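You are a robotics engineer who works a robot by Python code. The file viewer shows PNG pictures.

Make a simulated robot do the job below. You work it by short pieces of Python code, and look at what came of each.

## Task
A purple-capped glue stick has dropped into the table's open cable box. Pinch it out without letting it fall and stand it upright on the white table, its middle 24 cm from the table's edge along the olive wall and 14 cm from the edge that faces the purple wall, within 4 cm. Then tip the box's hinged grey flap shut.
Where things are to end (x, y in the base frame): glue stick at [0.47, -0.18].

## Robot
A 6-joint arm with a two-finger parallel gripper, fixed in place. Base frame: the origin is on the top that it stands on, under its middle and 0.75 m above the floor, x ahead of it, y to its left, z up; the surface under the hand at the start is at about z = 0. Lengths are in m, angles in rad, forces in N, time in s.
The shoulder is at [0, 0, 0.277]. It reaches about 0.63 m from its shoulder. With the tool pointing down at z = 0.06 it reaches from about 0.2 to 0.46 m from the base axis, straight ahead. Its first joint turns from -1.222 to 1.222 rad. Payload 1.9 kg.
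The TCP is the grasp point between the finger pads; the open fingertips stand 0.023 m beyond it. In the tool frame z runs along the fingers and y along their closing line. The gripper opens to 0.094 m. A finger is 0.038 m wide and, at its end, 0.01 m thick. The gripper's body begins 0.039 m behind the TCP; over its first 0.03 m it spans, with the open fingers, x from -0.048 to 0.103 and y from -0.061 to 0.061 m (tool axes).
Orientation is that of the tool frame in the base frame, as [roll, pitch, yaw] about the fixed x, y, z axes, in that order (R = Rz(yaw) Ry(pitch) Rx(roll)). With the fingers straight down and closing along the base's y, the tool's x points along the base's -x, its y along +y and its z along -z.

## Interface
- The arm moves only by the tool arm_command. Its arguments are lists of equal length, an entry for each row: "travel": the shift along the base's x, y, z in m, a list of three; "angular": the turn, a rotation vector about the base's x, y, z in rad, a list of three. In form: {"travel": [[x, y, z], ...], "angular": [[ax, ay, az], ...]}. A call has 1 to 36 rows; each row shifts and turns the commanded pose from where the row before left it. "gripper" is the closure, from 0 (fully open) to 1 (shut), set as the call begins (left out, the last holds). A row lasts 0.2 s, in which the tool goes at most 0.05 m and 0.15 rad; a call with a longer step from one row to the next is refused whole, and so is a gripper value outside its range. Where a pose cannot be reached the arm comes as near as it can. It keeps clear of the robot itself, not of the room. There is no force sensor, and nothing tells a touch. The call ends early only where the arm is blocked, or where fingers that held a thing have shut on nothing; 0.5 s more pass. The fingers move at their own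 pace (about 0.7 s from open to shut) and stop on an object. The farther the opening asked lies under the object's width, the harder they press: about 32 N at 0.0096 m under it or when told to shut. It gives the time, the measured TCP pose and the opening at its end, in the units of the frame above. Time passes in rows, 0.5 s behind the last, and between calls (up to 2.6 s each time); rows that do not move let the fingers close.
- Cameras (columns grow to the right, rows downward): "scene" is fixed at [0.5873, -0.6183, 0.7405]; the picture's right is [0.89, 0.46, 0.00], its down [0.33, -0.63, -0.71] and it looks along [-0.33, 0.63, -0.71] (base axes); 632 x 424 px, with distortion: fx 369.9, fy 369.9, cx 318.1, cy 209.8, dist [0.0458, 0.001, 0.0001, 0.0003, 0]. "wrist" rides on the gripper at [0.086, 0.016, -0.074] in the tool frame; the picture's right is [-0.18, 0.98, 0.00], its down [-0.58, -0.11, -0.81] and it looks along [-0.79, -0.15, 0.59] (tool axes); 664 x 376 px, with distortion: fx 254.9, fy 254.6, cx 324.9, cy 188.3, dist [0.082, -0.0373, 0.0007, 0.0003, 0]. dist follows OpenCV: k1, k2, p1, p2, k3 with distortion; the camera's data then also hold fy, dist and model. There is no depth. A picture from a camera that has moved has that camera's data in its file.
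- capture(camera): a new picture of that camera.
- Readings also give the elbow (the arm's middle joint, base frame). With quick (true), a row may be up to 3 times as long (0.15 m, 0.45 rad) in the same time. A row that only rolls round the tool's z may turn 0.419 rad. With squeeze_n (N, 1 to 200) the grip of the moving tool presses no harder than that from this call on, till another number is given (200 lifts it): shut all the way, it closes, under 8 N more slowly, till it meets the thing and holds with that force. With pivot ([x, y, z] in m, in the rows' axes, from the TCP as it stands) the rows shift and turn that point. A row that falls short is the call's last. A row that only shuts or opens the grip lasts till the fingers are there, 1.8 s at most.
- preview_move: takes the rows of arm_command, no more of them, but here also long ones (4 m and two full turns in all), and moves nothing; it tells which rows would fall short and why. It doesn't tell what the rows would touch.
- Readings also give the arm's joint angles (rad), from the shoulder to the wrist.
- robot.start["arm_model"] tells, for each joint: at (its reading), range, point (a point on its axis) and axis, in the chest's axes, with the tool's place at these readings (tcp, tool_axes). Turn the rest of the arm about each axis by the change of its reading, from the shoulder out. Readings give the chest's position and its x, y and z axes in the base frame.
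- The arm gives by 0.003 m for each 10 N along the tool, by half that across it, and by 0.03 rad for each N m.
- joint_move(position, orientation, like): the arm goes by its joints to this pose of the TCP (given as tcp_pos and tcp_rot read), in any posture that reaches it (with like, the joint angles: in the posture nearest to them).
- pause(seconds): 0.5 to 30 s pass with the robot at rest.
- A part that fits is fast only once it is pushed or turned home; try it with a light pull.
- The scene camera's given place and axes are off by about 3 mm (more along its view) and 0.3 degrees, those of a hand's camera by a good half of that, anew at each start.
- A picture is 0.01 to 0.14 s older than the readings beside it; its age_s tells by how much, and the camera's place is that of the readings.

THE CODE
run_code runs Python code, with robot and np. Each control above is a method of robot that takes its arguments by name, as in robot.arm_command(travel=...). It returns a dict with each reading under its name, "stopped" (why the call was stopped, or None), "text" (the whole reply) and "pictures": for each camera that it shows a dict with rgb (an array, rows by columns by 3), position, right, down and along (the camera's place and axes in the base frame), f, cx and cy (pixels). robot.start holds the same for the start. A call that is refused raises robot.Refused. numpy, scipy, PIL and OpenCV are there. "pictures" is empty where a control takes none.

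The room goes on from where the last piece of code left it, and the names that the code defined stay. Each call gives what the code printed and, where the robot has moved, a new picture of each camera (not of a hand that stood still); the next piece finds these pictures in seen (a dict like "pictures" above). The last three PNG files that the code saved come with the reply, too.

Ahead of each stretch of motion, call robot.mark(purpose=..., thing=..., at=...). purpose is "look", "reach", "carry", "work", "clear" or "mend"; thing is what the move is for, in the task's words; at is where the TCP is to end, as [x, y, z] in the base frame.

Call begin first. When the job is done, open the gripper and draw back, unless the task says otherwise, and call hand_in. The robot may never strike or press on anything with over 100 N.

Request:
begin()

```text
The code runs in /workdir/runs/start0.
time: 0.0
tcp_pos: [0.1954, 0.1944, 0.3658]
tcp_rot: [-3.141, 0.001, 3.141]
grip_width: 0.0941
joint angles: [-0.78, 0.188, 0.0, 1.459, -0.564, 1.803, 0.218]
elbow: [0.0513, 0.0527, 0.5234]
chest position: [0.0013, -0.001, 0.277]
chest axes: [[1.0, 0.0, 0.0], [0.0, 1.0, 0.0], [0.0, 0.0, 1.0]]
at 0 s; pictures: scene, wrist
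```

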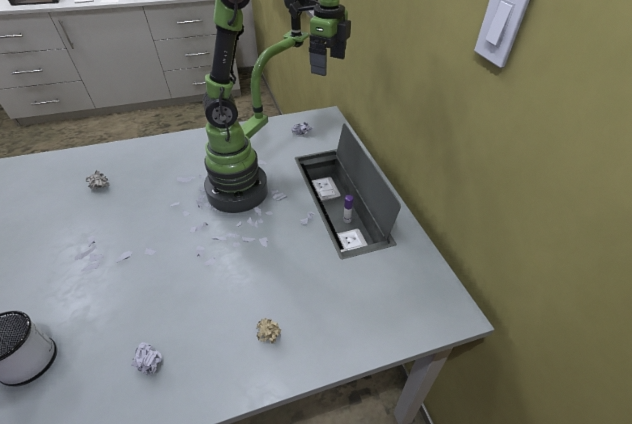

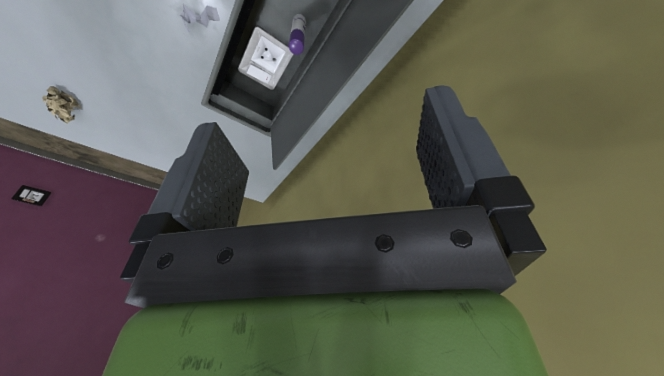

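```python
import cv2, json
from PIL import Image
s=robot.start
print(s.keys())
print(s['text'])
print(s['arm_model'])
for k,p in s['pictures'].items():
    print(k,{a:b for a,b in p.items() if a!='rgb'})
sc=s['pictures']['scene']['rgb']; wr=s['pictures']['wrist']['rgb']
Image.fromarray(sc[100:280,270:430]).resize((960,1080),Image.BICUBIC).save('a.png')
Image.fromarray(wr[0:210,170:450]).resize((1400,1050),Image.BICUBIC).save('b.png')
Image.fromarray(sc).resize((1264,848),Image.BICUBIC).save('c.png')
```

```text
dict_keys(['stopped', 'text', 'time', 'tcp_pos', 'tcp_rot', 'grip_width', 'joint angles', 'elbow', 'chest position', 'chest axes', 'pictures', 'arm_model'])
time: 0.0
tcp_pos: [0.1954, 0.1944, 0.3658]
tcp_rot: [-3.141, 0.001, 3.141]
grip_width: 0.0941
joint angles: [-0.78, 0.188, 0.0, 1.459, -0.564, 1.803, 0.218]
elbow: [0.0513, 0.0527, 0.5234]
chest position: [0.0013, -0.001, 0.277]
chest axes: [[1.0, 0.0, 0.0], [0.0, 1.0, 0.0], [0.0, 0.0, 1.0]]
{'at': [-0.78034, 0.18884, 0.0, 1.45944, -0.56304, 1.8024, 0.21764], 'range': [[-1.18682, 1.18682], [-1.46608, 2.05949], [0.0, 0.0], [0.03491, 2.56563], [-2.86234, 2.86234], [-2.86234, 2.86234], [-3.00197, 3.00197]], 'point': [[0.0, 0.0, -0.107], [0.0, 0.0, 0.0], [0.0103, 0.0102, 0.0759], [0.0514, 0.0508, 0.2485], [0.0986, 0.0976, 0.2677], [0.1961, 0.1941, 0.2571], [0.1961, 0.1942, 0.1971]], 'axis': [[0.0, 0.0, -1.0], [-0.7035, 0.7107, 0.0], [0.0, 0.0, 0.0], [-0.7035, 0.7107, 0.0], [0.7085, 0.7014, -0.0774], [-0.1862, 0.8461, -0.4995], [0.0001, 0.0008, -1.0]], 'slides': [False, False, False, False, False, False, False], 'tcp': [0.1961, 0.1943, 0.0901], 'tool_axes': [[-1.0, 0.0008, -0.0001], [0.0008, 1.0, 0.0008], [0.0001, 0.0008, -1.0]]}
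scene {'position': array([ 0.5873, -0.6183,  0.7405]), 'right': array([0.8878, 0.4603, 0.    ]), 'down': array([ 0.3257, -0.6282, -0.7066]), 'along': array([-0.3253,  0.6273, -0.7076]), 'f': 369.9, 'cx': 318.1, 'cy': 209.8, 'fy': 369.9, 'dist': array([0.0458, 0.001 , 0.0001, 0.0003, 0.    ]), 'model': 'radial', 'age_s': 0.054}
wrist {'position': array([0.1106, 0.2098, 0.4421]), 'right': array([ 1.851e-01,  9.828e-01, -7.000e-04]), 'down': array([ 0.5813, -0.1088,  0.8064]), 'along': array([ 0.7924, -0.1497, -0.5913]), 'f': 254.9, 'cx': 324.9, 'cy': 188.3, 'fy': 254.6, 'dist': array([ 0.082 , -0.0373,  0.0007,  0.0003,  0.    ]), 'model': 'radial', 'age_s': 0.043}
at 0 s; pictures: a.png, b.png, c.png
```

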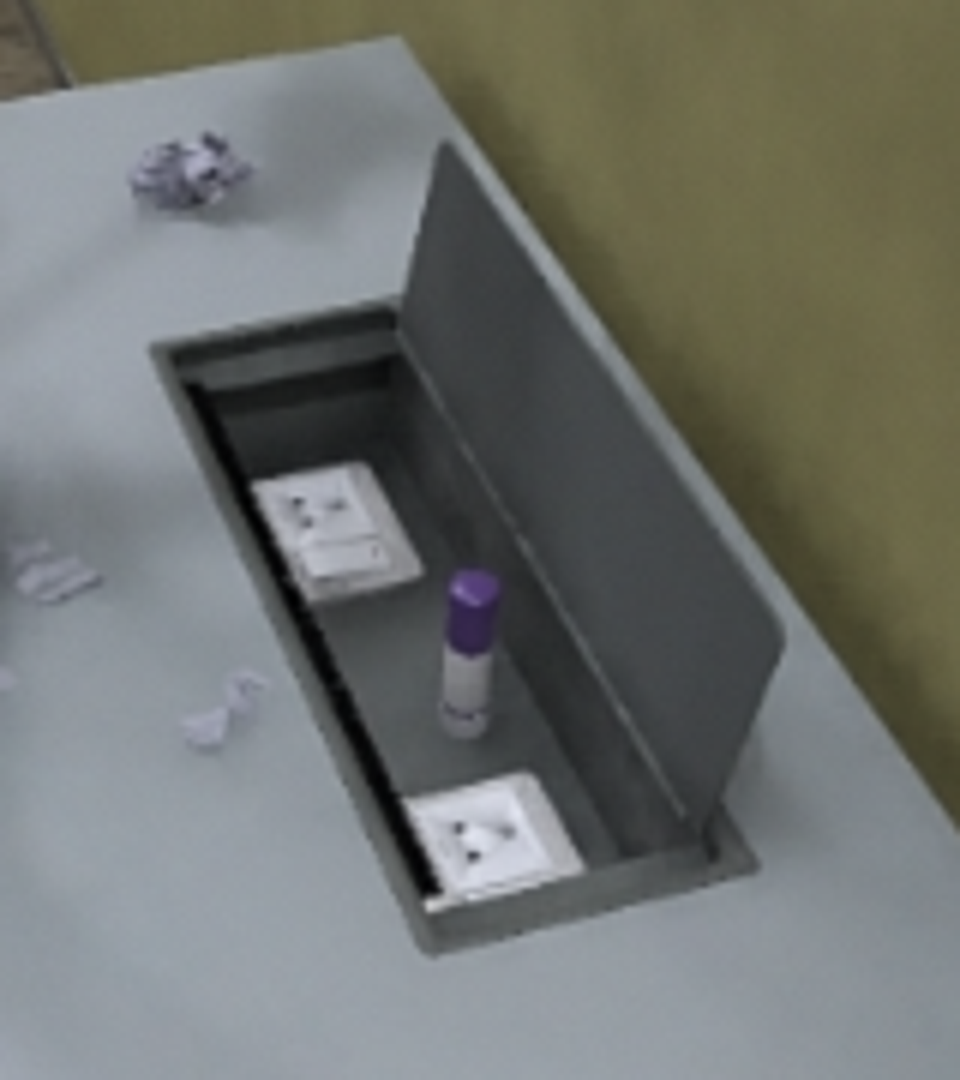

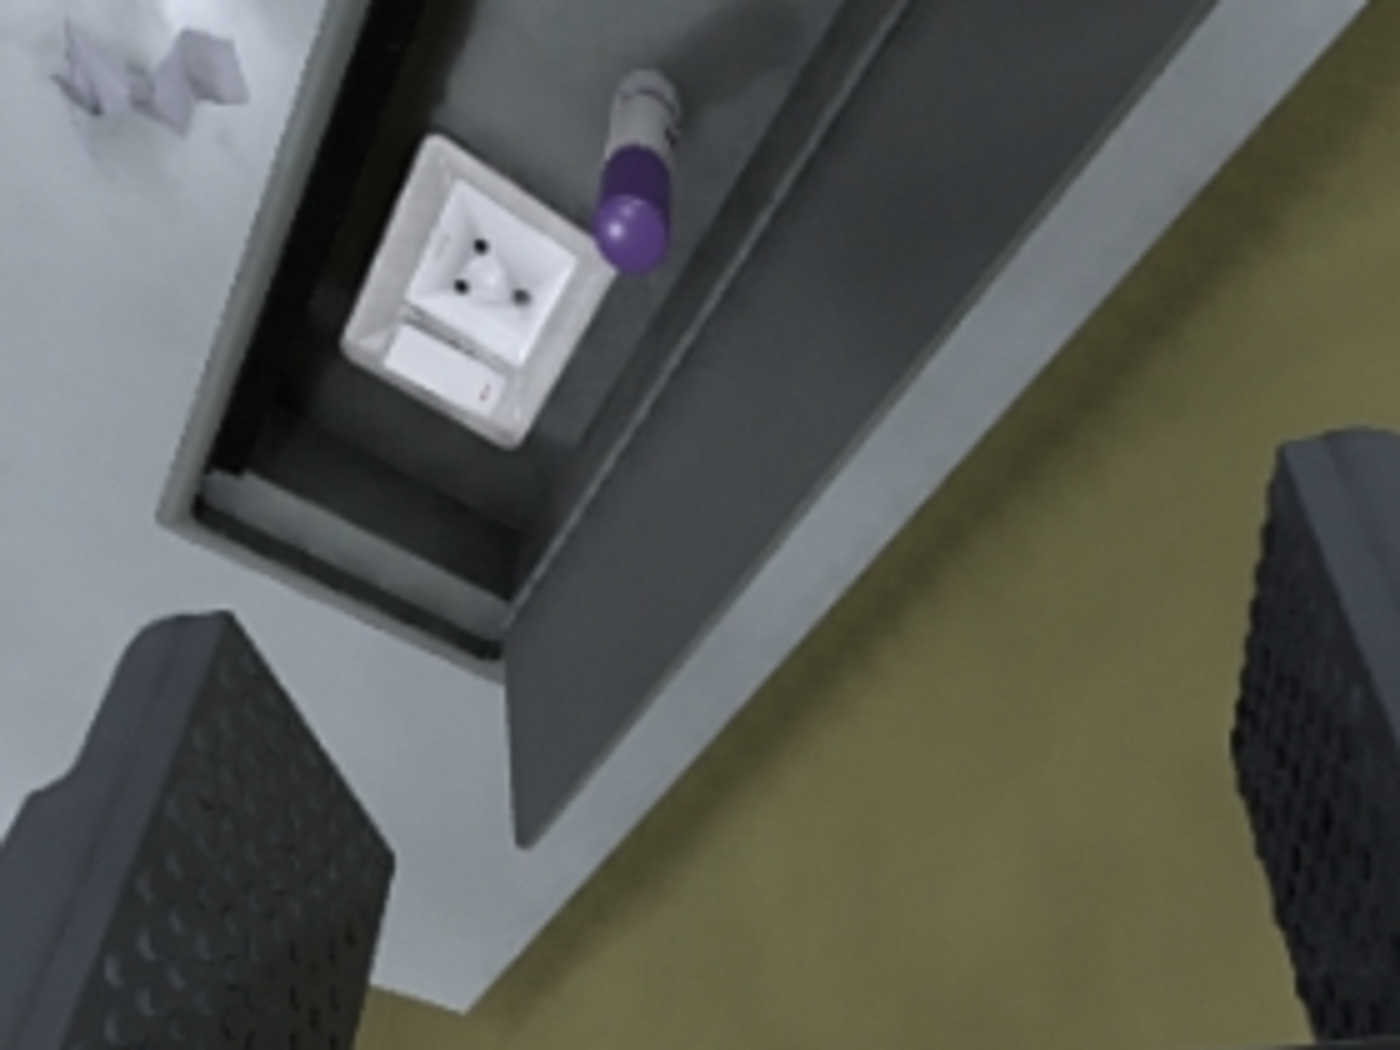

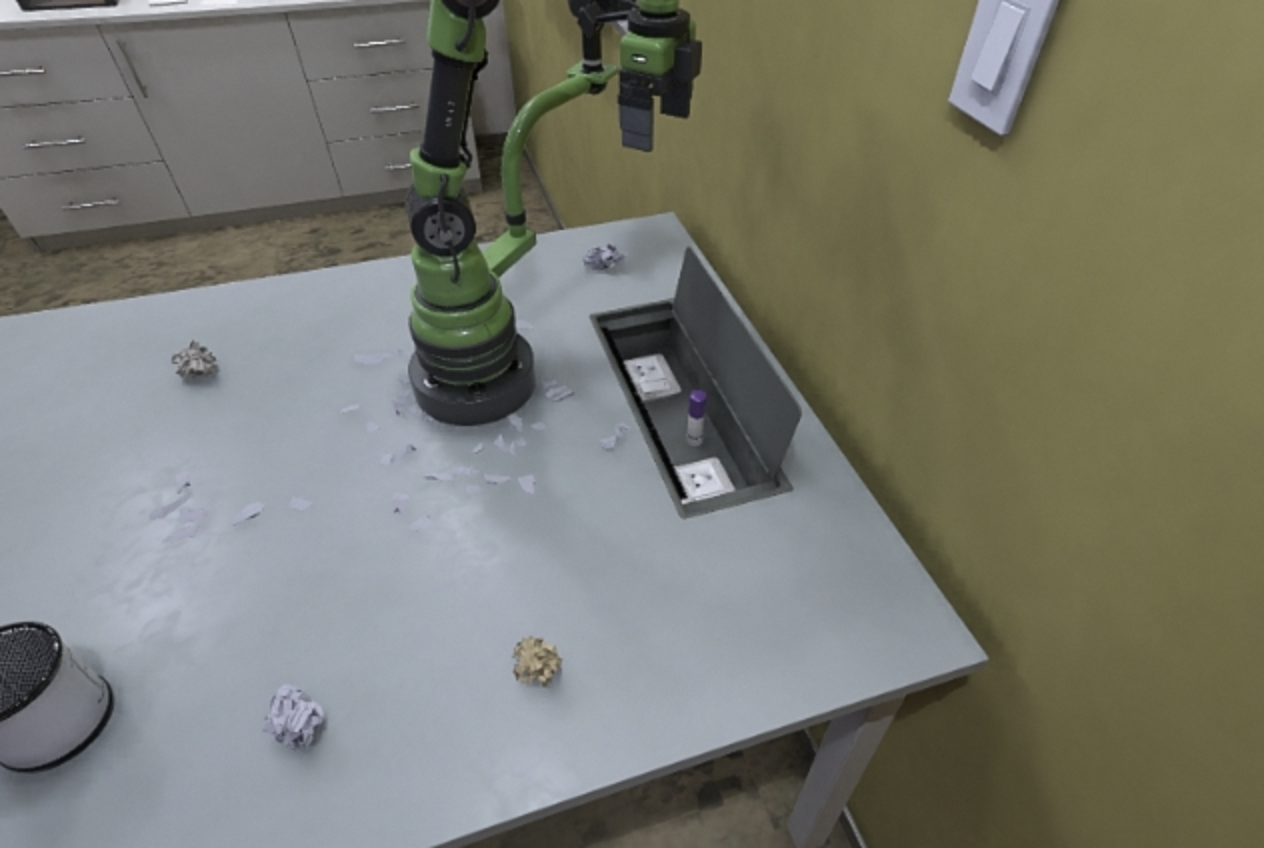

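```python
from scipy.spatial.transform import Rotation as Rot
np.set_printoptions(precision=4,suppress=True)
def K(p): return np.array([[p['f'],0,p['cx']],[0,p.get('fy',p['f']),p['cy']],[0,0,1.]])
def ray(p,u,v):
    x,y=cv2.undistortPointsIter(np.array([[[u,v]]],float),K(p),np.array(p['dist'],float),None,None,(3,100,1e-9))[0,0]
    d=x*np.array(p['right'])+y*np.array(p['down'])+np.array(p['along'])
    return np.array(p['position']),d/np.linalg.norm(d)
def onz(p,u,v,z=0):
    o,d=ray(p,u,v); return o+d*(z-o[2])/d[2]
def proj(p,P):
    P=np.atleast_2d(P)-p['position']
    R=np.array([p['right'],p['down'],p['along']])
    return cv2.projectPoints((P@R.T),np.zeros(3),np.zeros(3),K(p),np.array(p['dist'],float))[0][:,0]
def tri(*obs):
    A=np.zeros((3,3));b=np.zeros(3);rs=[]
    for p,u,v in obs:
        o,d=ray(p,u,v);M=np.eye(3)-np.outer(d,d);A+=M;b+=M@o;rs.append((o,M))
    X=np.linalg.solve(A,b)
    return X,[round(float(np.linalg.norm(M@(X-o))),4) for o,M in rs]
S0=s['pictures']['scene'];W0=s['pictures']['wrist']
a=lambda x,y:(S0,270+(x+.5)/6-.5,100+(y+.5)/6-.5)
b=lambda x,y:(W0,170+(x+.5)/5-.5,(y+.5)/5-.5)
c=lambda x,y:(S0,(x+.5)/2-.5,(y+.5)/2-.5)
print('cap top',tri(a(475,586),b(633,237)))
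print('rim near corner',tri(a(430,957),b(158,520)))
print('flap top near',tri(a(785,630),b(522,851)))
print('table corner',tri(c(988,659),b(466,1014)))
print('socket corner',tri(a(530,772),b(622,258)))
print('socket hole',tri(a(460,827),b(481,246)),tri(a(473,856),b(461,287)),tri(a(507,832),b(522,297)))
print('base',tri(a(465,725),b(648,100)))
for n,q in dict(rimFL=a(150,347),rimNL=a(430,957),rimNR=a(762,868),rimFR=a(400,295),tc=c(988,659),tfar=c(672,212),te=c(440,845),tl=c(0,316),ball=c(537,665),ball2=c(295,720)).items():
    print(n,onz(*q))
print(proj(S0,[0.47,-0.18,0])*2)
```

```text
cap top (array([0.3043, 0.1242, 0.0022]), [0.0011, 0.0011])
rim near corner (array([ 0.3777, -0.0904,  0.0006]), [0.0007, 0.0007])
flap top near (array([0.4683, 0.0411, 0.117 ]), [0.0005, 0.0005])
table corner (array([ 0.7407, -0.1084,  0.0005]), [0.0003, 0.0003])
socket corner (array([ 0.3503,  0.1007, -0.0861]), [0.001, 0.001])
socket hole (array([ 0.335 ,  0.0484, -0.0826]), [0.0006, 0.0006]) (array([ 0.3483,  0.0345, -0.0824]), [0.0008, 0.0008]) (array([ 0.3566,  0.0569, -0.0834]), [0.0009, 0.0009])
base (array([ 0.3039,  0.1243, -0.0969]), [0.0002, 0.0002])
rimFL [0.066  0.2188 0.    ]
rimNL [ 0.3781 -0.0895 -0.    ]
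rimNR [0.4847 0.0198 0.    ]
rimFR [0.167  0.3255 0.    ]
tc [ 0.741  -0.1078  0.    ]
tfar [0.0432 0.5809 0.    ]
te [ 0.3373 -0.5162  0.    ]
tl [-0.7571 -0.2195 -0.    ]
ball [ 0.3218 -0.3357  0.    ]
ball2 [ 0.139  -0.4928  0.    ]
[[722.7962 605.6003]]
at 0 s; pictures: none, as the robot has not moved
```

```python
U=np.array([0.3781-0.066,-0.0895-0.2188,0]);U/=np.linalg.norm(U);V=np.array([-U[1],U[0],0]);Z=np.array([0,0,1.])
uv=lambda P:np.array([P@U,P@V,P[2]])
print(U,V)
for n,q in dict(w1=c(530,160),w2=c(560,228),w3=c(845,810),w4=c(865,846)).items(): print(n,uv(onz(*q,z=-0.75)))
print('flap low near',uv(tri(a(700,838),b(503,655))[0]),tri(a(700,838),b(503,655))[1])
print('hinge line',uv(tri(a(690,822),b(511,606))[0]),tri(a(690,822),b(511,606))[1])
print('flap top',uv(tri(a(785,630),b(522,851))[0]), uv(onz(*a(444,138),z=0.118)))
print('stick',uv(tri(a(475,586),b(633,237))[0]))
print('cap dia',np.linalg.norm(onz(*b(595,232),z=-0.002)-onz(*b(671,236),z=-0.002)))
print('edges', uv(onz(*b(1368,0))),uv(onz(*b(466,1014))),uv(onz(*b(1220,0),z=.118)),uv(onz(*b(900,0),z=-.005)),uv(onz(*b(325,0))))
Image.fromarray(sc[0:130,230:390]).resize((1280,1040),Image.BICUBIC).save('a.png')
Image.fromarray(sc[180:270,320:410]).resize((1080,1080),Image.BICUBIC).save('b.png')
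```

```text
[ 0.7114 -0.7028  0.    ] [0.7028 0.7114 0.    ]
w1 [-2.2262  0.4822 -0.75  ]
w2 [-1.6425  0.4721 -0.75  ]
w3 [ 0.5223  0.4837 -0.75  ]
w4 [ 0.5846  0.488  -0.75  ]
flap low near [0.3119 0.3364 0.0067] [0.0027, 0.0027]
hinge line [ 0.2955  0.3356 -0.0031] [0.0022, 0.0022]
flap top [0.3043 0.3583 0.117 ] [-0.0782  0.3572  0.118 ]
stick [0.1292 0.3022 0.0022]
cap dia 0.025033200155801252
edges [-0.0425  0.4483  0.    ] [0.6036 0.4433 0.    ] [-0.0326  0.3633  0.118 ] [ 0.0322  0.3378 -0.005 ] [0.124  0.2003 0.    ]
at 0 s; pictures: a.png, b.png
```

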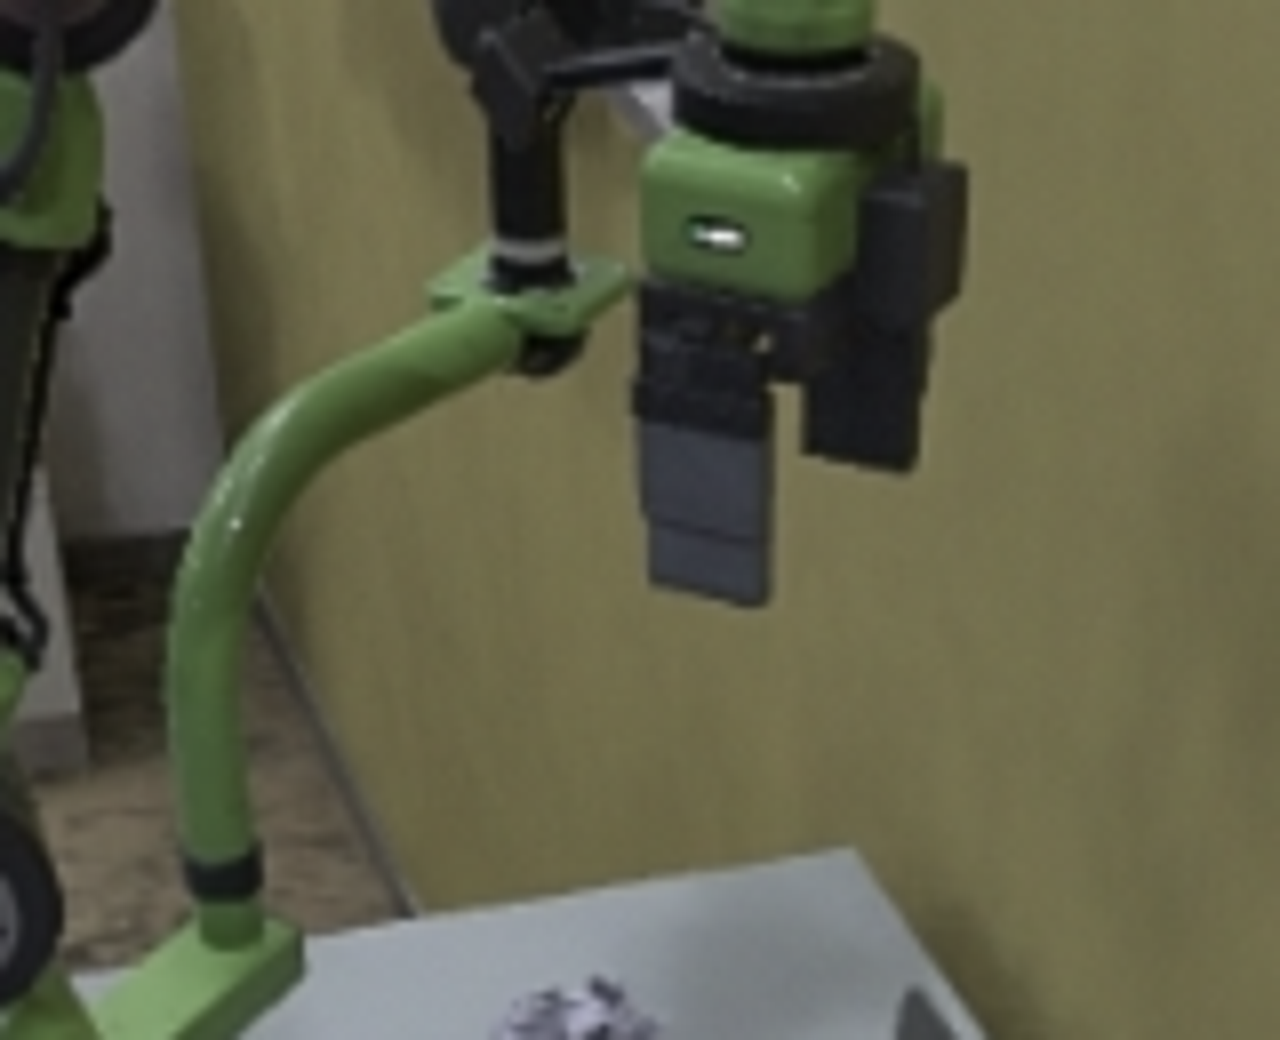

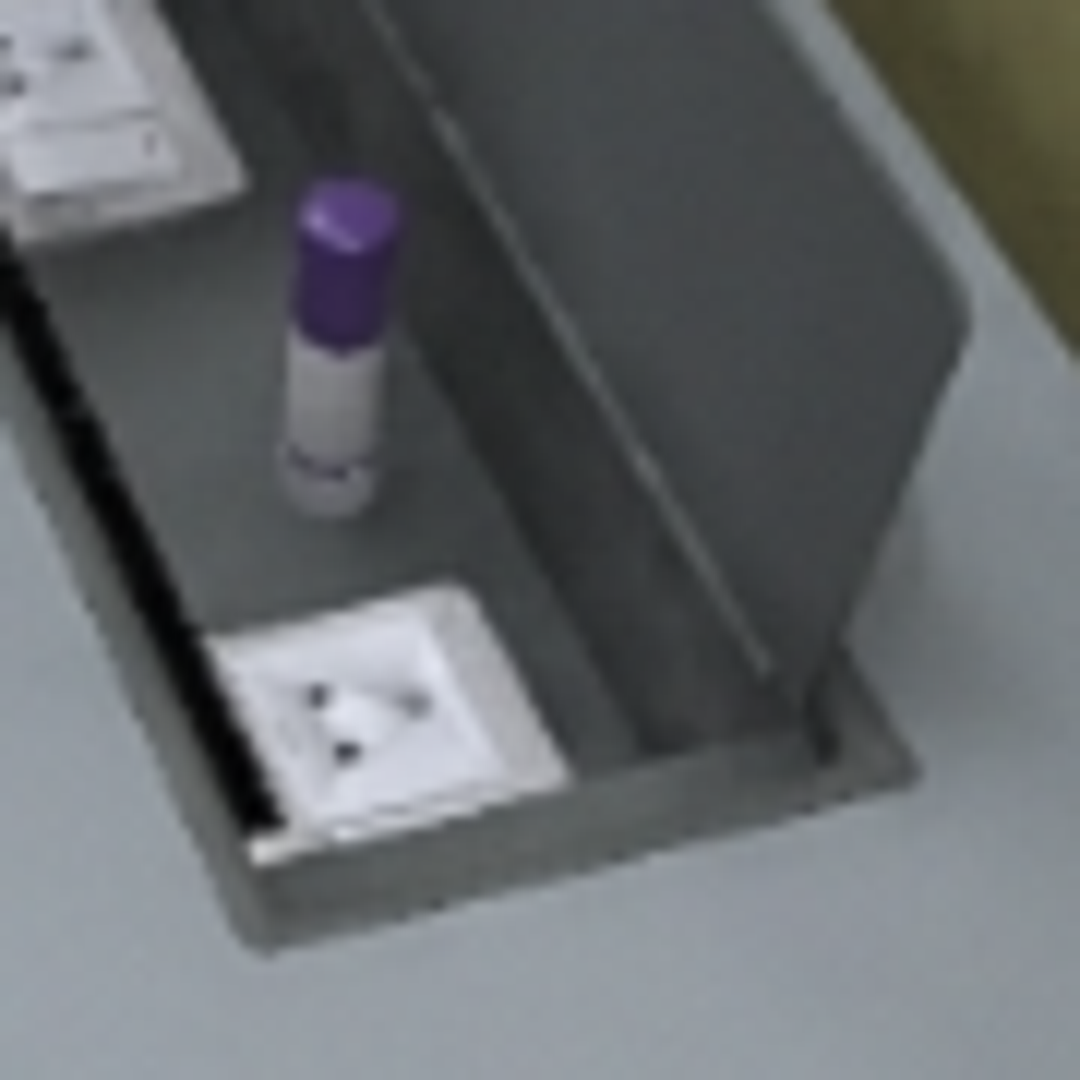

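```python
print((proj(S0,W0['position'])-[230,0])*8)
def toolR(az,lean):
    d=np.array([np.cos(az),np.sin(az),0]); z=d*np.sin(lean)-Z*np.cos(lean); y=np.cross(Z,d); x=np.cross(y,z)
    return np.array([x,y,z]).T
def curpose(r): return np.array(r['tcp_pos']),Rot.from_euler('xyz',r['tcp_rot']).as_matrix()
p0,R0=curpose(s)
azV=np.arctan2(V[1],V[0])
def prev(ps):
    p,R=p0,R0;T=[];A=[]
    for q,Q in ps:
        T.append(list(map(float,q-p)));A.append(list(map(float,Rot.from_matrix(Q@R.T).as_rotvec())));p,R=q,Q
    return robot.preview_move(travel=T,angular=A)['text']
stick=np.array([0.3043,0.1242,0])
for L in (12,15,18,20):
    l=np.radians(L)
    print(L,prev([(stick-0.03*V+0.1*Z,toolR(azV,l)),(stick-0.005*Z,toolR(azV,l)),(stick-0.02*V+0.14*Z,toolR(azV,l)),(np.array([.47,-.18,.12]),toolR(np.arctan2(-.18,.47),l)),(np.array([.47,-.18,.09]),toolR(np.arctan2(-.18,.47),l))]))
im=cv2.resize(sc[0:130,230:390],(1280,1040),interpolation=cv2.INTER_CUBIC)
im=np.clip((im/255.)**0.6*255,0,255).astype(np.uint8)
for x in (-.048,.103):
  for y in (-.061,.061):
    for z in (-.039,-.069):
        q=(proj(S0,p0+R0@[x,y,z])[0]+.5-[230,0])*8; cv2.circle(im,tuple(map(int,q)),5,(255,0,0),-1)
q=(proj(S0,W0['position'])[0]+.5-[230,0])*8; cv2.circle(im,tuple(map(int,q)),5,(0,255,255),-1)
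Image.fromarray(im).save('a.png')
```

```text
[[562.8084 106.4685]]
12 would fall short: row 4, 5 (row 4: the arm is stretched; short by 0.008 m and 0.035 rad; no clear posture reaches the last pose from here; it does with the tool turned by [-0.087, -0.244, 0.0] rad about the base axes)
15 every row is in reach
18 would fall short: row 2 (row 2: joint 6 at its end (1 is at the shoulder); short by 0.013 m and 0.017 rad; another posture of the arm reaches the last pose)
20 would fall short: row 2 (row 2: joint 6 at its end (1 is at the shoulder); short by 0.049 m and 0.017 rad; another posture of the arm reaches the last pose)
at 0 s; pictures: scene, wrist, a.png
```

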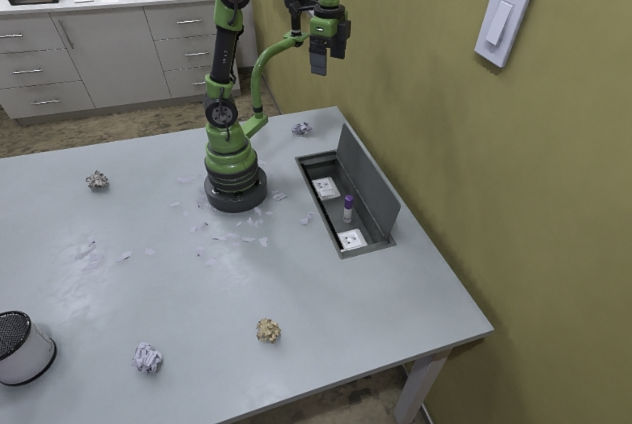

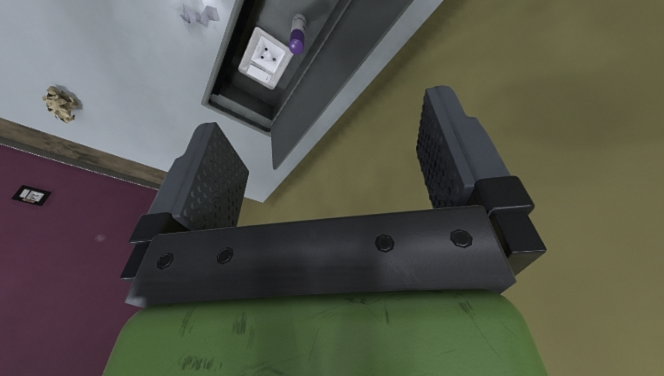

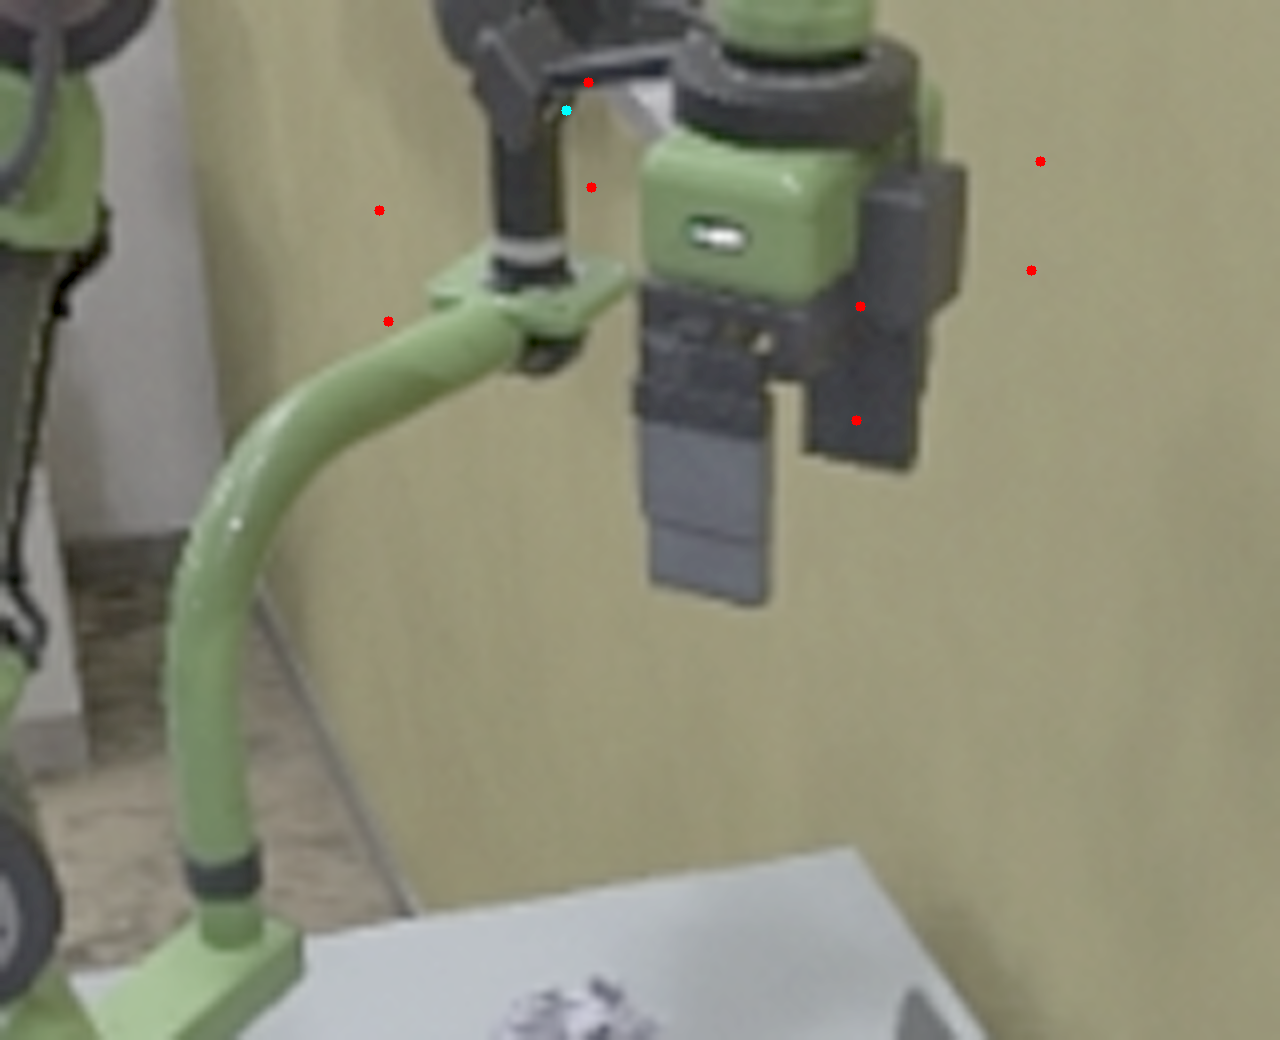

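```python
from scipy.optimize import least_squares
am=s['arm_model'];ch=np.array(s['chest position'])
def fk(q):
    R=np.eye(3);t=np.zeros(3)
    for i in range(7):
        if i==2: continue
        ax=np.array(am['axis'][i]);ax/=np.linalg.norm(ax);pt=np.array(am['point'][i])
        Ri=Rot.from_rotvec(ax*(q[i]-am['at'][i])).as_matrix()
        t=t+R@(pt-Ri@pt);R=R@Ri
    return R@np.array(am['tcp'])+t+ch,R@np.array(am['tool_axes']).T
def ik(p,R,q0):
    def f(q):
        a_,b_=fk(q);return np.r_[a_-p,0.2*Rot.from_matrix(b_@R.T).as_rotvec(),1e-4*(q-q0)]
    r=least_squares(f,np.array(q0,float));return r.x,np.linalg.norm(r.fun[:6])
l=np.radians(15);Rg=toolR(azV,l);G=stick-0.004*V-0.006*Z
q=np.array(am['at'])
for d in (0.15,0.1,0.07,0.03,0,-0.005):
    q,e=ik(G-Rg[:,2]*d,Rg,q);print(d,q,round(e,4))
azT=np.arctan2(-.18,.47)
for daz in (0,.1,.2):
  for z in (.14,.09):
    q,e=ik(np.array([.47,-.18,z])-0.004*np.array([np.cos(azT),np.sin(azT),0]),toolR(azT+daz,l),q);print(daz,z,q,round(e,4))
for nm,pt in dict(body=[-.048,0,-.039],cam=[.103,0,-.039],tip=[-.019,0,.023]).items(): print(nm,uv(G+Rg@pt))
```

```text
0.15 [-0.2578  0.5638 -0.      2.2255 -2.2747 -0.2102  1.8698] 0.0
0.1 [-0.2829  0.7701 -0.      2.1652 -1.3508 -0.1485  0.9296] 0.0
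0.07 [-0.297   0.8924 -0.      2.1056 -0.9098 -0.1747  0.5117] 0.0
0.03 [-0.3147  1.0517 -0.      2.0006 -0.6396 -0.216   0.2764] 0.0
0 [-0.3272  1.1684 -0.      1.9034 -0.5582 -0.2332  0.215 ] 0.0
-0.005 [-0.3292  1.1877 -0.      1.8857 -0.551  -0.2346  0.2103] 0.0
0 0.14 [ 0.3648  1.2635 -0.      0.5769 -0.3371  1.2216 -0.3357] 0.0
0 0.09 [ 0.3648  1.3742 -0.      0.5749 -0.2946  1.0894 -0.2931] 0.0
0.1 0.14 [ 0.3743  1.266  -0.      0.5712 -0.3064  1.2276 -0.4599] 0.0
0.1 0.09 [ 0.3743  1.3767 -0.      0.5692 -0.2613  1.0954 -0.4216] 0.0
0.2 0.14 [ 0.3836  1.2739 -0.      0.5534 -0.2808  1.2459 -0.587 ] 0.0
0.2 0.09 [ 0.3836  1.3845 -0.      0.5514 -0.2332  1.114  -0.5526] 0.0
body [0.1292 0.3345 0.0441]
cam [0.1292 0.1886 0.005 ]
tip [ 0.1292  0.3225 -0.0233]
at 0 s; pictures: none, as the robot has not moved
```

```python
PG=G-Rg[:,2]*0.065
qpg,e=ik(PG,Rg,np.array([-0.297,0.89,0,2.1,-0.9,-0.17,0.5]));print(qpg,e,PG)
q0=np.array(am['at'])
box=np.array([[x,y,z] for x in(-.048,.103) for y in(-.061,.061) for z in(-.039,-.1)]+[[x,y,.023] for x in(-.019,.019) for y in(-.057,.057)])
for t in np.linspace(0,1,16):
    p,R=fk(q0+(qpg-q0)*t);B=np.array([uv(p+R@k) for k in box]);i=B[:,1].argmax()
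    print(round(t,2),uv(p),'max v',B[i],'min z',B[:,2].min().round(3))
```

```text
[-0.2993  0.9126  0.      2.0941 -0.8604 -0.1804  0.4668] 4.2013918851912554e-08 [0.2897 0.1094 0.0568]
0.0 [0.0046 0.2762 0.3671] max v [-0.004   0.3534  0.4062] min z 0.344
0.07 [0.0269 0.2887 0.3454] max v [0.0134 0.3654 0.3839] min z 0.318
0.13 [0.0485 0.2991 0.324 ] max v [0.0299 0.3751 0.3615] min z 0.293
0.2 [0.069  0.3075 0.3028] max v [0.0451 0.3827 0.339 ] min z 0.269
0.27 [0.0879 0.3141 0.2816] max v [0.0586 0.3881 0.3164] min z 0.245
0.33 [0.1051 0.3191 0.2603] max v [0.0704 0.3914 0.2936] min z 0.222
0.4 [0.1201 0.3224 0.2389] max v [0.0802 0.3926 0.2709] min z 0.199
0.47 [0.1327 0.3241 0.2172] max v [0.0878 0.3917 0.2482] min z 0.176
0.53 [0.1427 0.3242 0.1953] max v [0.0932 0.3887 0.2259] min z 0.154
0.6 [0.1499 0.3226 0.1734] max v [0.0963 0.3837 0.2042] min z 0.132
0.67 [0.1541 0.3195 0.1515] max v [0.097  0.3767 0.1834] min z 0.111
0.73 [0.1553 0.3147 0.1301] max v [0.0954 0.3678 0.1639] min z 0.091
0.8 [0.1533 0.3083 0.1095] max v [0.0915 0.3572 0.1461] min z 0.073
0.87 [0.1482 0.3005 0.0901] max v [0.0855 0.3452 0.1304] min z 0.056
0.93 [0.1401 0.2915 0.0723] max v [0.0777 0.3319 0.1172] min z 0.041
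1.0 [0.1292 0.2814 0.0568] max v [0.0682 0.3177 0.1069] min z 0.03
at 0 s; pictures: none, as the robot has not moved
```

```python
def hand_pts(w=0.094):
    P=[[x,y,z] for x in np.linspace(-.048,.103,6) for y in(-.061,0,.061) for z in(-.039,-.06,-.08,-.1)]
    P+=[[x,y,z] for x in(-.019,0,.019) for y in(-w/2-.012,w/2+.012) for z in np.linspace(-.039,.023,8)]
    return np.array(P)
def flapdist(p,R,w=.094):
    B=p+hand_pts(w)@R.T;B=np.c_[B@V,B[:,2]]
    A_=np.array([.336,-.003]);D=np.array([.358,.118])-A_
    t=np.clip((B-A_)@D/(D@D),0,1);return np.linalg.norm(B-A_-t[:,None]*D,axis=1).min()
PG=0.129*U+0.270*V+0.065*Z
qpg,e=ik(PG,Rg,qpg);print(qpg,e,PG)
print([round(flapdist(*fk(q0+(qpg-q0)*t)),3) for t in np.linspace(0,1,25)])
q=qpg
for t in np.linspace(0,1,6):
    p=PG+(G-PG)*t;q,e=ik(p,Rg,q);print(q,round(flapdist(p,Rg),4))
```

```text
[-0.2792  0.8699  0.      2.1568 -0.7921 -0.1975  0.3862] 7.897259997592028e-08 [0.2815 0.1014 0.065 ]
[np.float64(0.228), np.float64(0.212), np.float64(0.197), np.float64(0.182), np.float64(0.166), np.float64(0.151), np.float64(0.136), np.float64(0.121), np.float64(0.107), np.float64(0.093), np.float64(0.08), np.float64(0.066), np.float64(0.054), np.float64(0.042), np.float64(0.029), np.float64(0.017), np.float64(0.012), np.float64(0.014), np.float64(0.018), np.float64(0.022), np.float64(0.026), np.float64(0.031), np.float64(0.035), np.float64(0.043), np.float64(0.05)]
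[-0.2792  0.8699  0.      2.1568 -0.7921 -0.1975  0.3862] 0.0501
[-0.2896  0.9314  0.      2.1141 -0.6992 -0.2118  0.3095] 0.042
[-0.2995  0.9919  0.      2.0673 -0.6354 -0.223   0.2604] 0.0339
[-0.3091  1.0514  0.      2.0166 -0.5934 -0.2305  0.231 ] 0.0258
[-0.3183  1.1102 -0.      1.9619 -0.5684 -0.2339  0.2167] 0.018
[-0.3272  1.1684 -0.      1.9034 -0.5582 -0.2332  0.215 ] 0.0099
at 0 s; pictures: none, as the robot has not moved
```

```python
for v_,z_ in((.265,.085),(.26,.10),(.255,.11)):
    P_=0.129*U+v_*V+z_*Z;q_,e=ik(P_,Rg,qpg)
    print(v_,z_,q_,min(flapdist(*fk(q0+(q_-q0)*t)) for t in np.linspace(0,1,60)))
```

```text
0.265 0.085 [-0.2696  0.7844  0.      2.1965 -1.0508 -0.1684  0.6238] 0.018556572354845795
0.26 0.1 [-0.2597  0.7181  0.      2.2265 -1.3097 -0.1559  0.869 ] 0.023704488089820747
0.255 0.11 [-0.2495  0.6714  0.      2.2513 -1.4823 -0.1549  1.0325] 0.02848369768214115
at 0 s; pictures: none, as the robot has not moved
```

```python
PG=0.129*U+0.255*V+0.085*Z;qpg,e=ik(PG,Rg,qpg)
cl=min(flapdist(*fk(q0+(qpg-q0)*t)) for t in np.linspace(0,1,60));print(qpg,cl)
assert cl>0.02
L=lambda x:[float(k) for k in x]
robot.mark(purpose='reach',thing='glue stick',at=L(G))
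r=robot.joint_move(position=L(PG),orientation=L(Rot.from_matrix(Rg).as_euler('xyz')),like=L(qpg))
print(r['text'])
```

```text
[-0.2495  0.7748 -0.      2.2418 -0.8818 -0.1933  0.4451] 0.027325597210729045
time: 3.1
tcp_pos: [0.2702, 0.0916, 0.0853]
tcp_rot: [3.139, 0.262, -2.347]
grip_width: 0.0941
joint angles: [-0.244, 0.775, 0.0, 2.236, -0.937, -0.19, 0.492]
elbow: [0.1925, 0.0463, 0.4445]
chest position: [0.0013, -0.001, 0.277]
chest axes: [[1.0, 0.0, 0.0], [0.0, 1.0, 0.0], [0.0, 0.0, 1.0]]
at 3 s; pictures: scene, wrist
```

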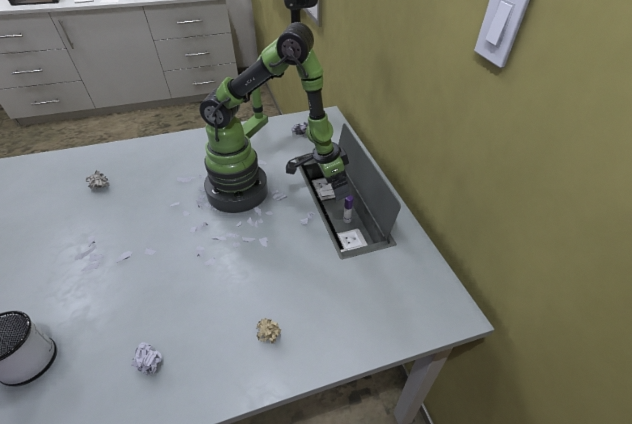

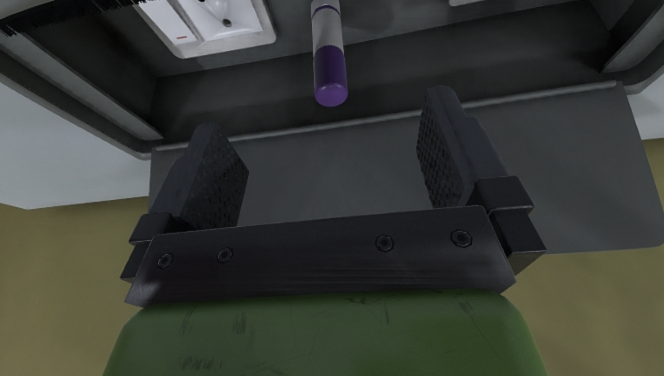

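```python
W1=seen['wrist'];S1=seen['scene']
def gam(im,g=0.65): return np.clip((im/255.)**g*255,0,255).astype(np.uint8)
def crop(p,x0,y0,x1,y1,k,name,pts=None,g=0.7):
    im=gam(cv2.resize(p['rgb'][y0:y1,x0:x1],None,fx=k,fy=k,interpolation=cv2.INTER_CUBIC),g)
    if pts is not None:
        for q in (proj(p,np.array(pts,float))+.5-[x0,y0])*k: cv2.circle(im,(int(q[0]),int(q[1])),2,(255,0,0),-1)
    Image.fromarray(im).save(name)
ring=lambda c_,r_=.0125:[c_+r_*np.array([np.cos(t),np.sin(t),0]) for t in np.linspace(0,6.28,24)]
crop(W1,270,0,400,140,8,'a.png',ring(stick+0.002*Z)+ring(stick-0.097*Z)+[u_*U+.336*V-.003*Z for u_ in np.linspace(.08,.18,12)])
crop(S1,270,120,410,270,7,'b.png')
crop(W1,0,0,664,376,2,'c.png',[u_*U+.358*V+.118*Z for u_ in np.linspace(-.08,.305,30)]+[u_*U+.336*V-.003*Z for u_ in np.linspace(-.08,.305,30)])
```

```text
at 3 s; pictures: a.png, b.png, c.png
```

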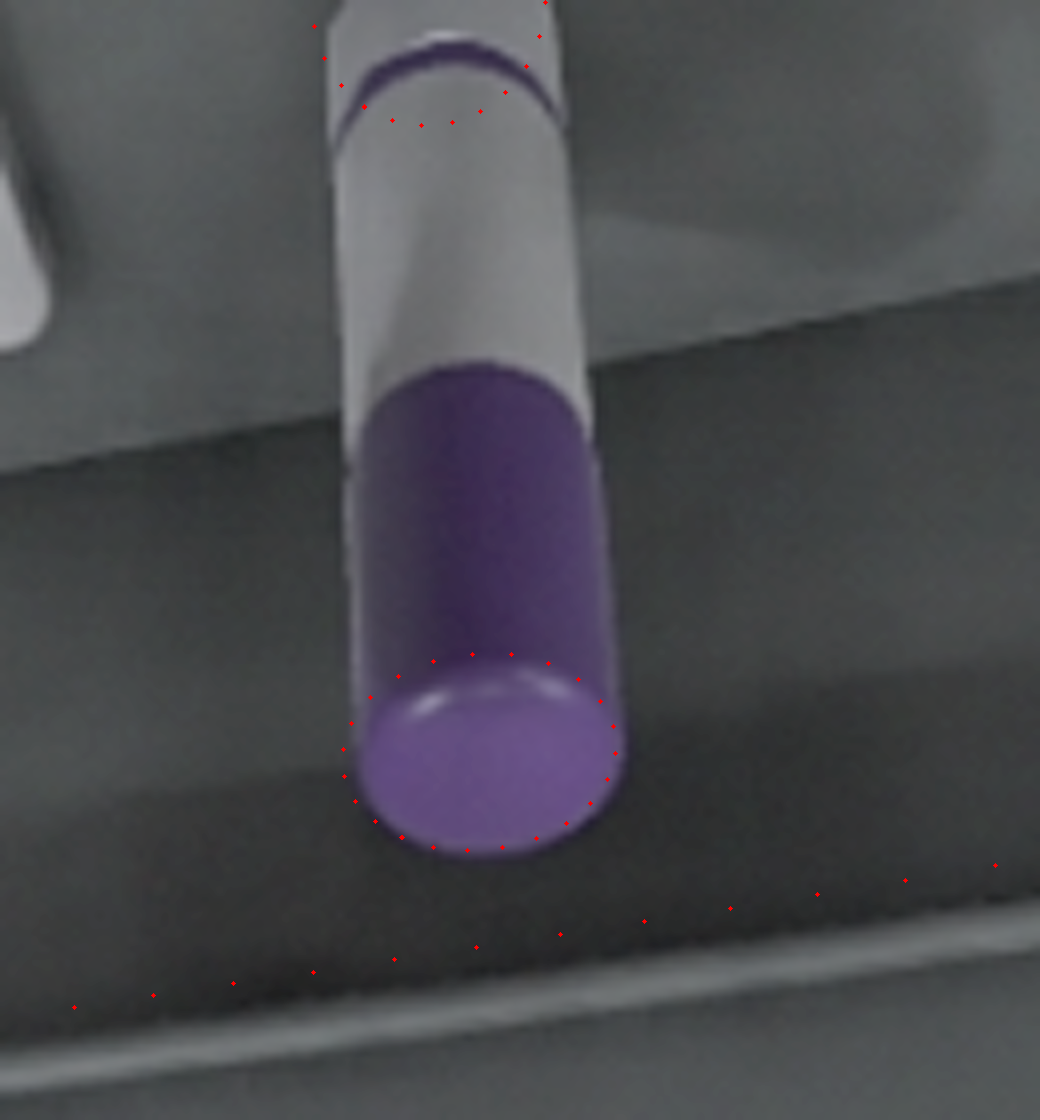

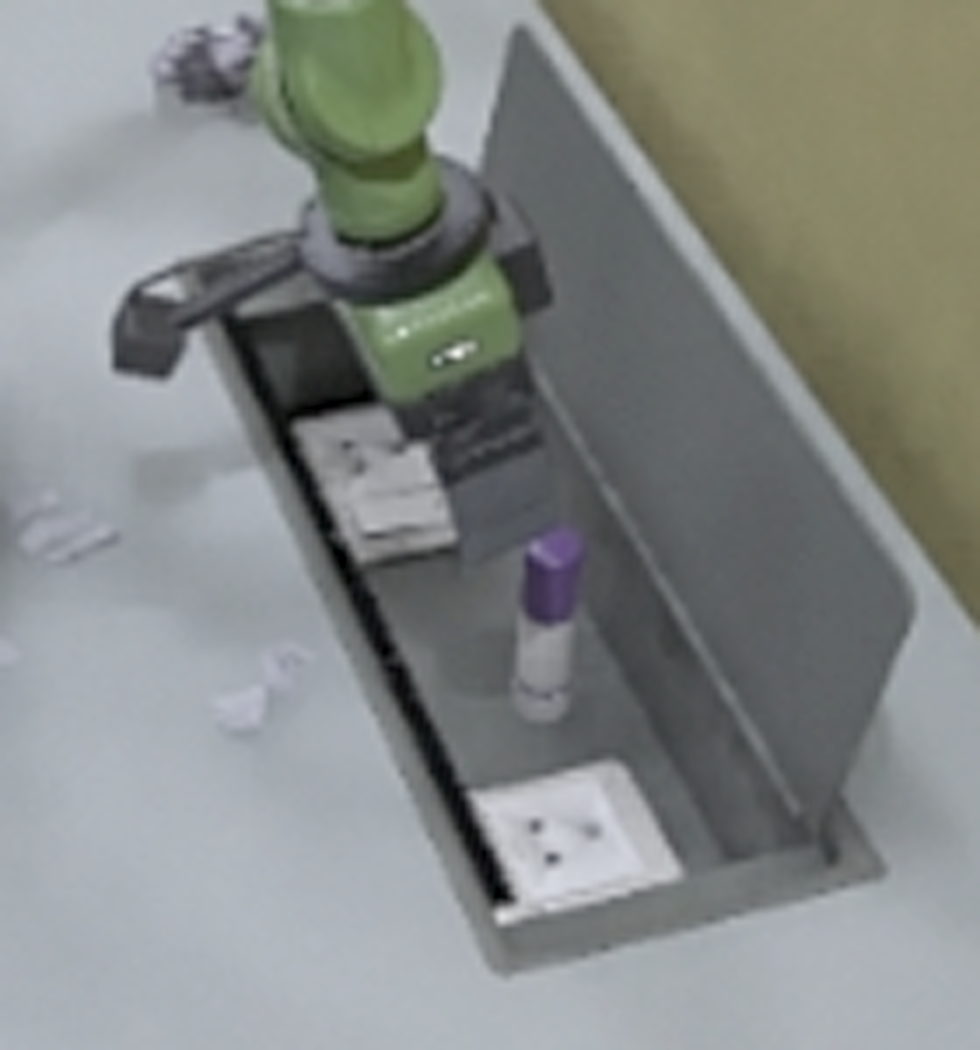

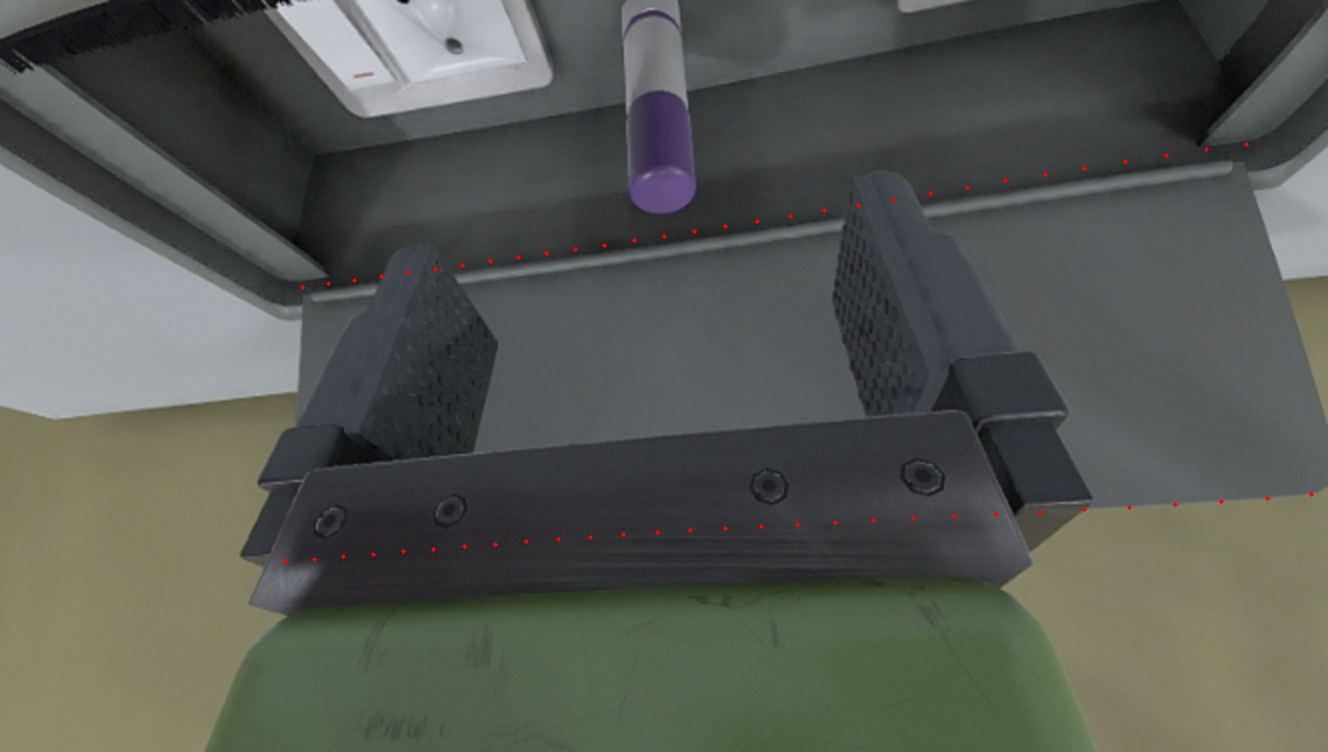

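```python
def rows(ps,p,R):
    T=[];A=[]
    for q_,Q in ps:
        T.append(L(q_-p));A.append(L(Rot.from_matrix(Q@R.T).as_rotvec()));p,R=q_,Q
    return T,A
cmd=[PG,Rg]
def go(ps,**kw):
    global r
    T,A=rows(ps,*cmd)
    r=robot.arm_command(travel=T,angular=A,**kw)
    cmd[:]=ps[-1]
    p,R=curpose(r)
    print('stopped',r['stopped'],'t',r['time'],'tcp',p,'uv',uv(p),'err',p-cmd[0],Rot.from_matrix(R@cmd[1].T).as_rotvec(),'w',r['grip_width'],'q',r['joint angles'])
    return r
def pv(ps):
    T,A=rows(ps,*cmd);return robot.preview_move(travel=T,angular=A)['text']
ease=lambda n:[(1-np.cos(np.pi*(i+1)/n))/2 for i in range(n)]
G=0.1282*U+0.2995*V-0.008*Z
ps=[(PG+(G-PG)*t,Rg) for t in ease(8)]
t_=pv(ps);print(t_)
if 'every row' in t_:
    robot.mark(purpose='reach',thing='glue stick',at=L(G))
    go(ps,gripper=0.4)
```

```text
every row is in reach
stopped None t 5.2 tcp [ 0.3015  0.1226 -0.0079] uv [ 0.1283  0.2991 -0.0079] err [-0.0002 -0.0004  0.0001] [0.0012 0.001  0.0035] w 0.0561 q [-0.323, 1.178, 0.0, 1.887, -0.602, -0.227, 0.248]
at 5 s; pictures: scene, wrist
```

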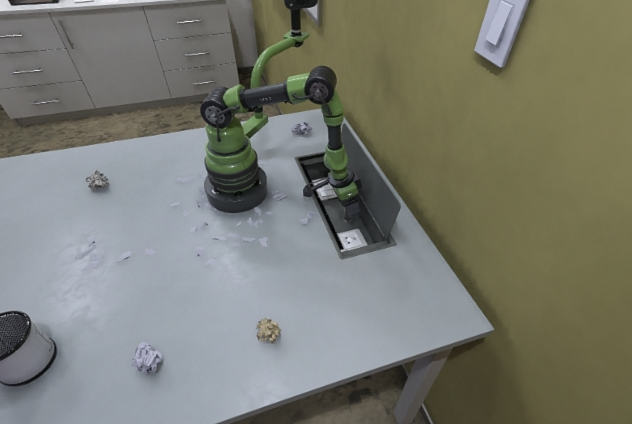

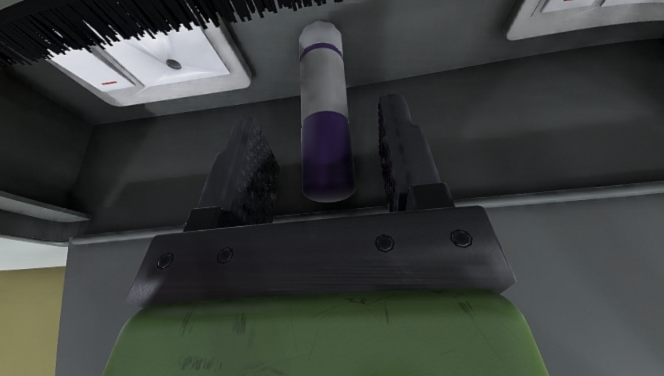

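```python
W2=seen['wrist'];S2=seen['scene'];p2,R2=curpose(r)
st=0.1282*U+0.3025*V
fp=[p2+R2@[x,y,z] for x in(-.019,.019) for y in(-.028,.028) for z in(.023,0.01,0,-.01)]
crop(W2,210,0,450,240,5,'a.png',ring(st+0.002*Z)+ring(st-0.097*Z)+fp,g=0.55)
crop(S2,280,140,410,270,8,'b.png')
```

```text
at 5 s; pictures: a.png, b.png
```

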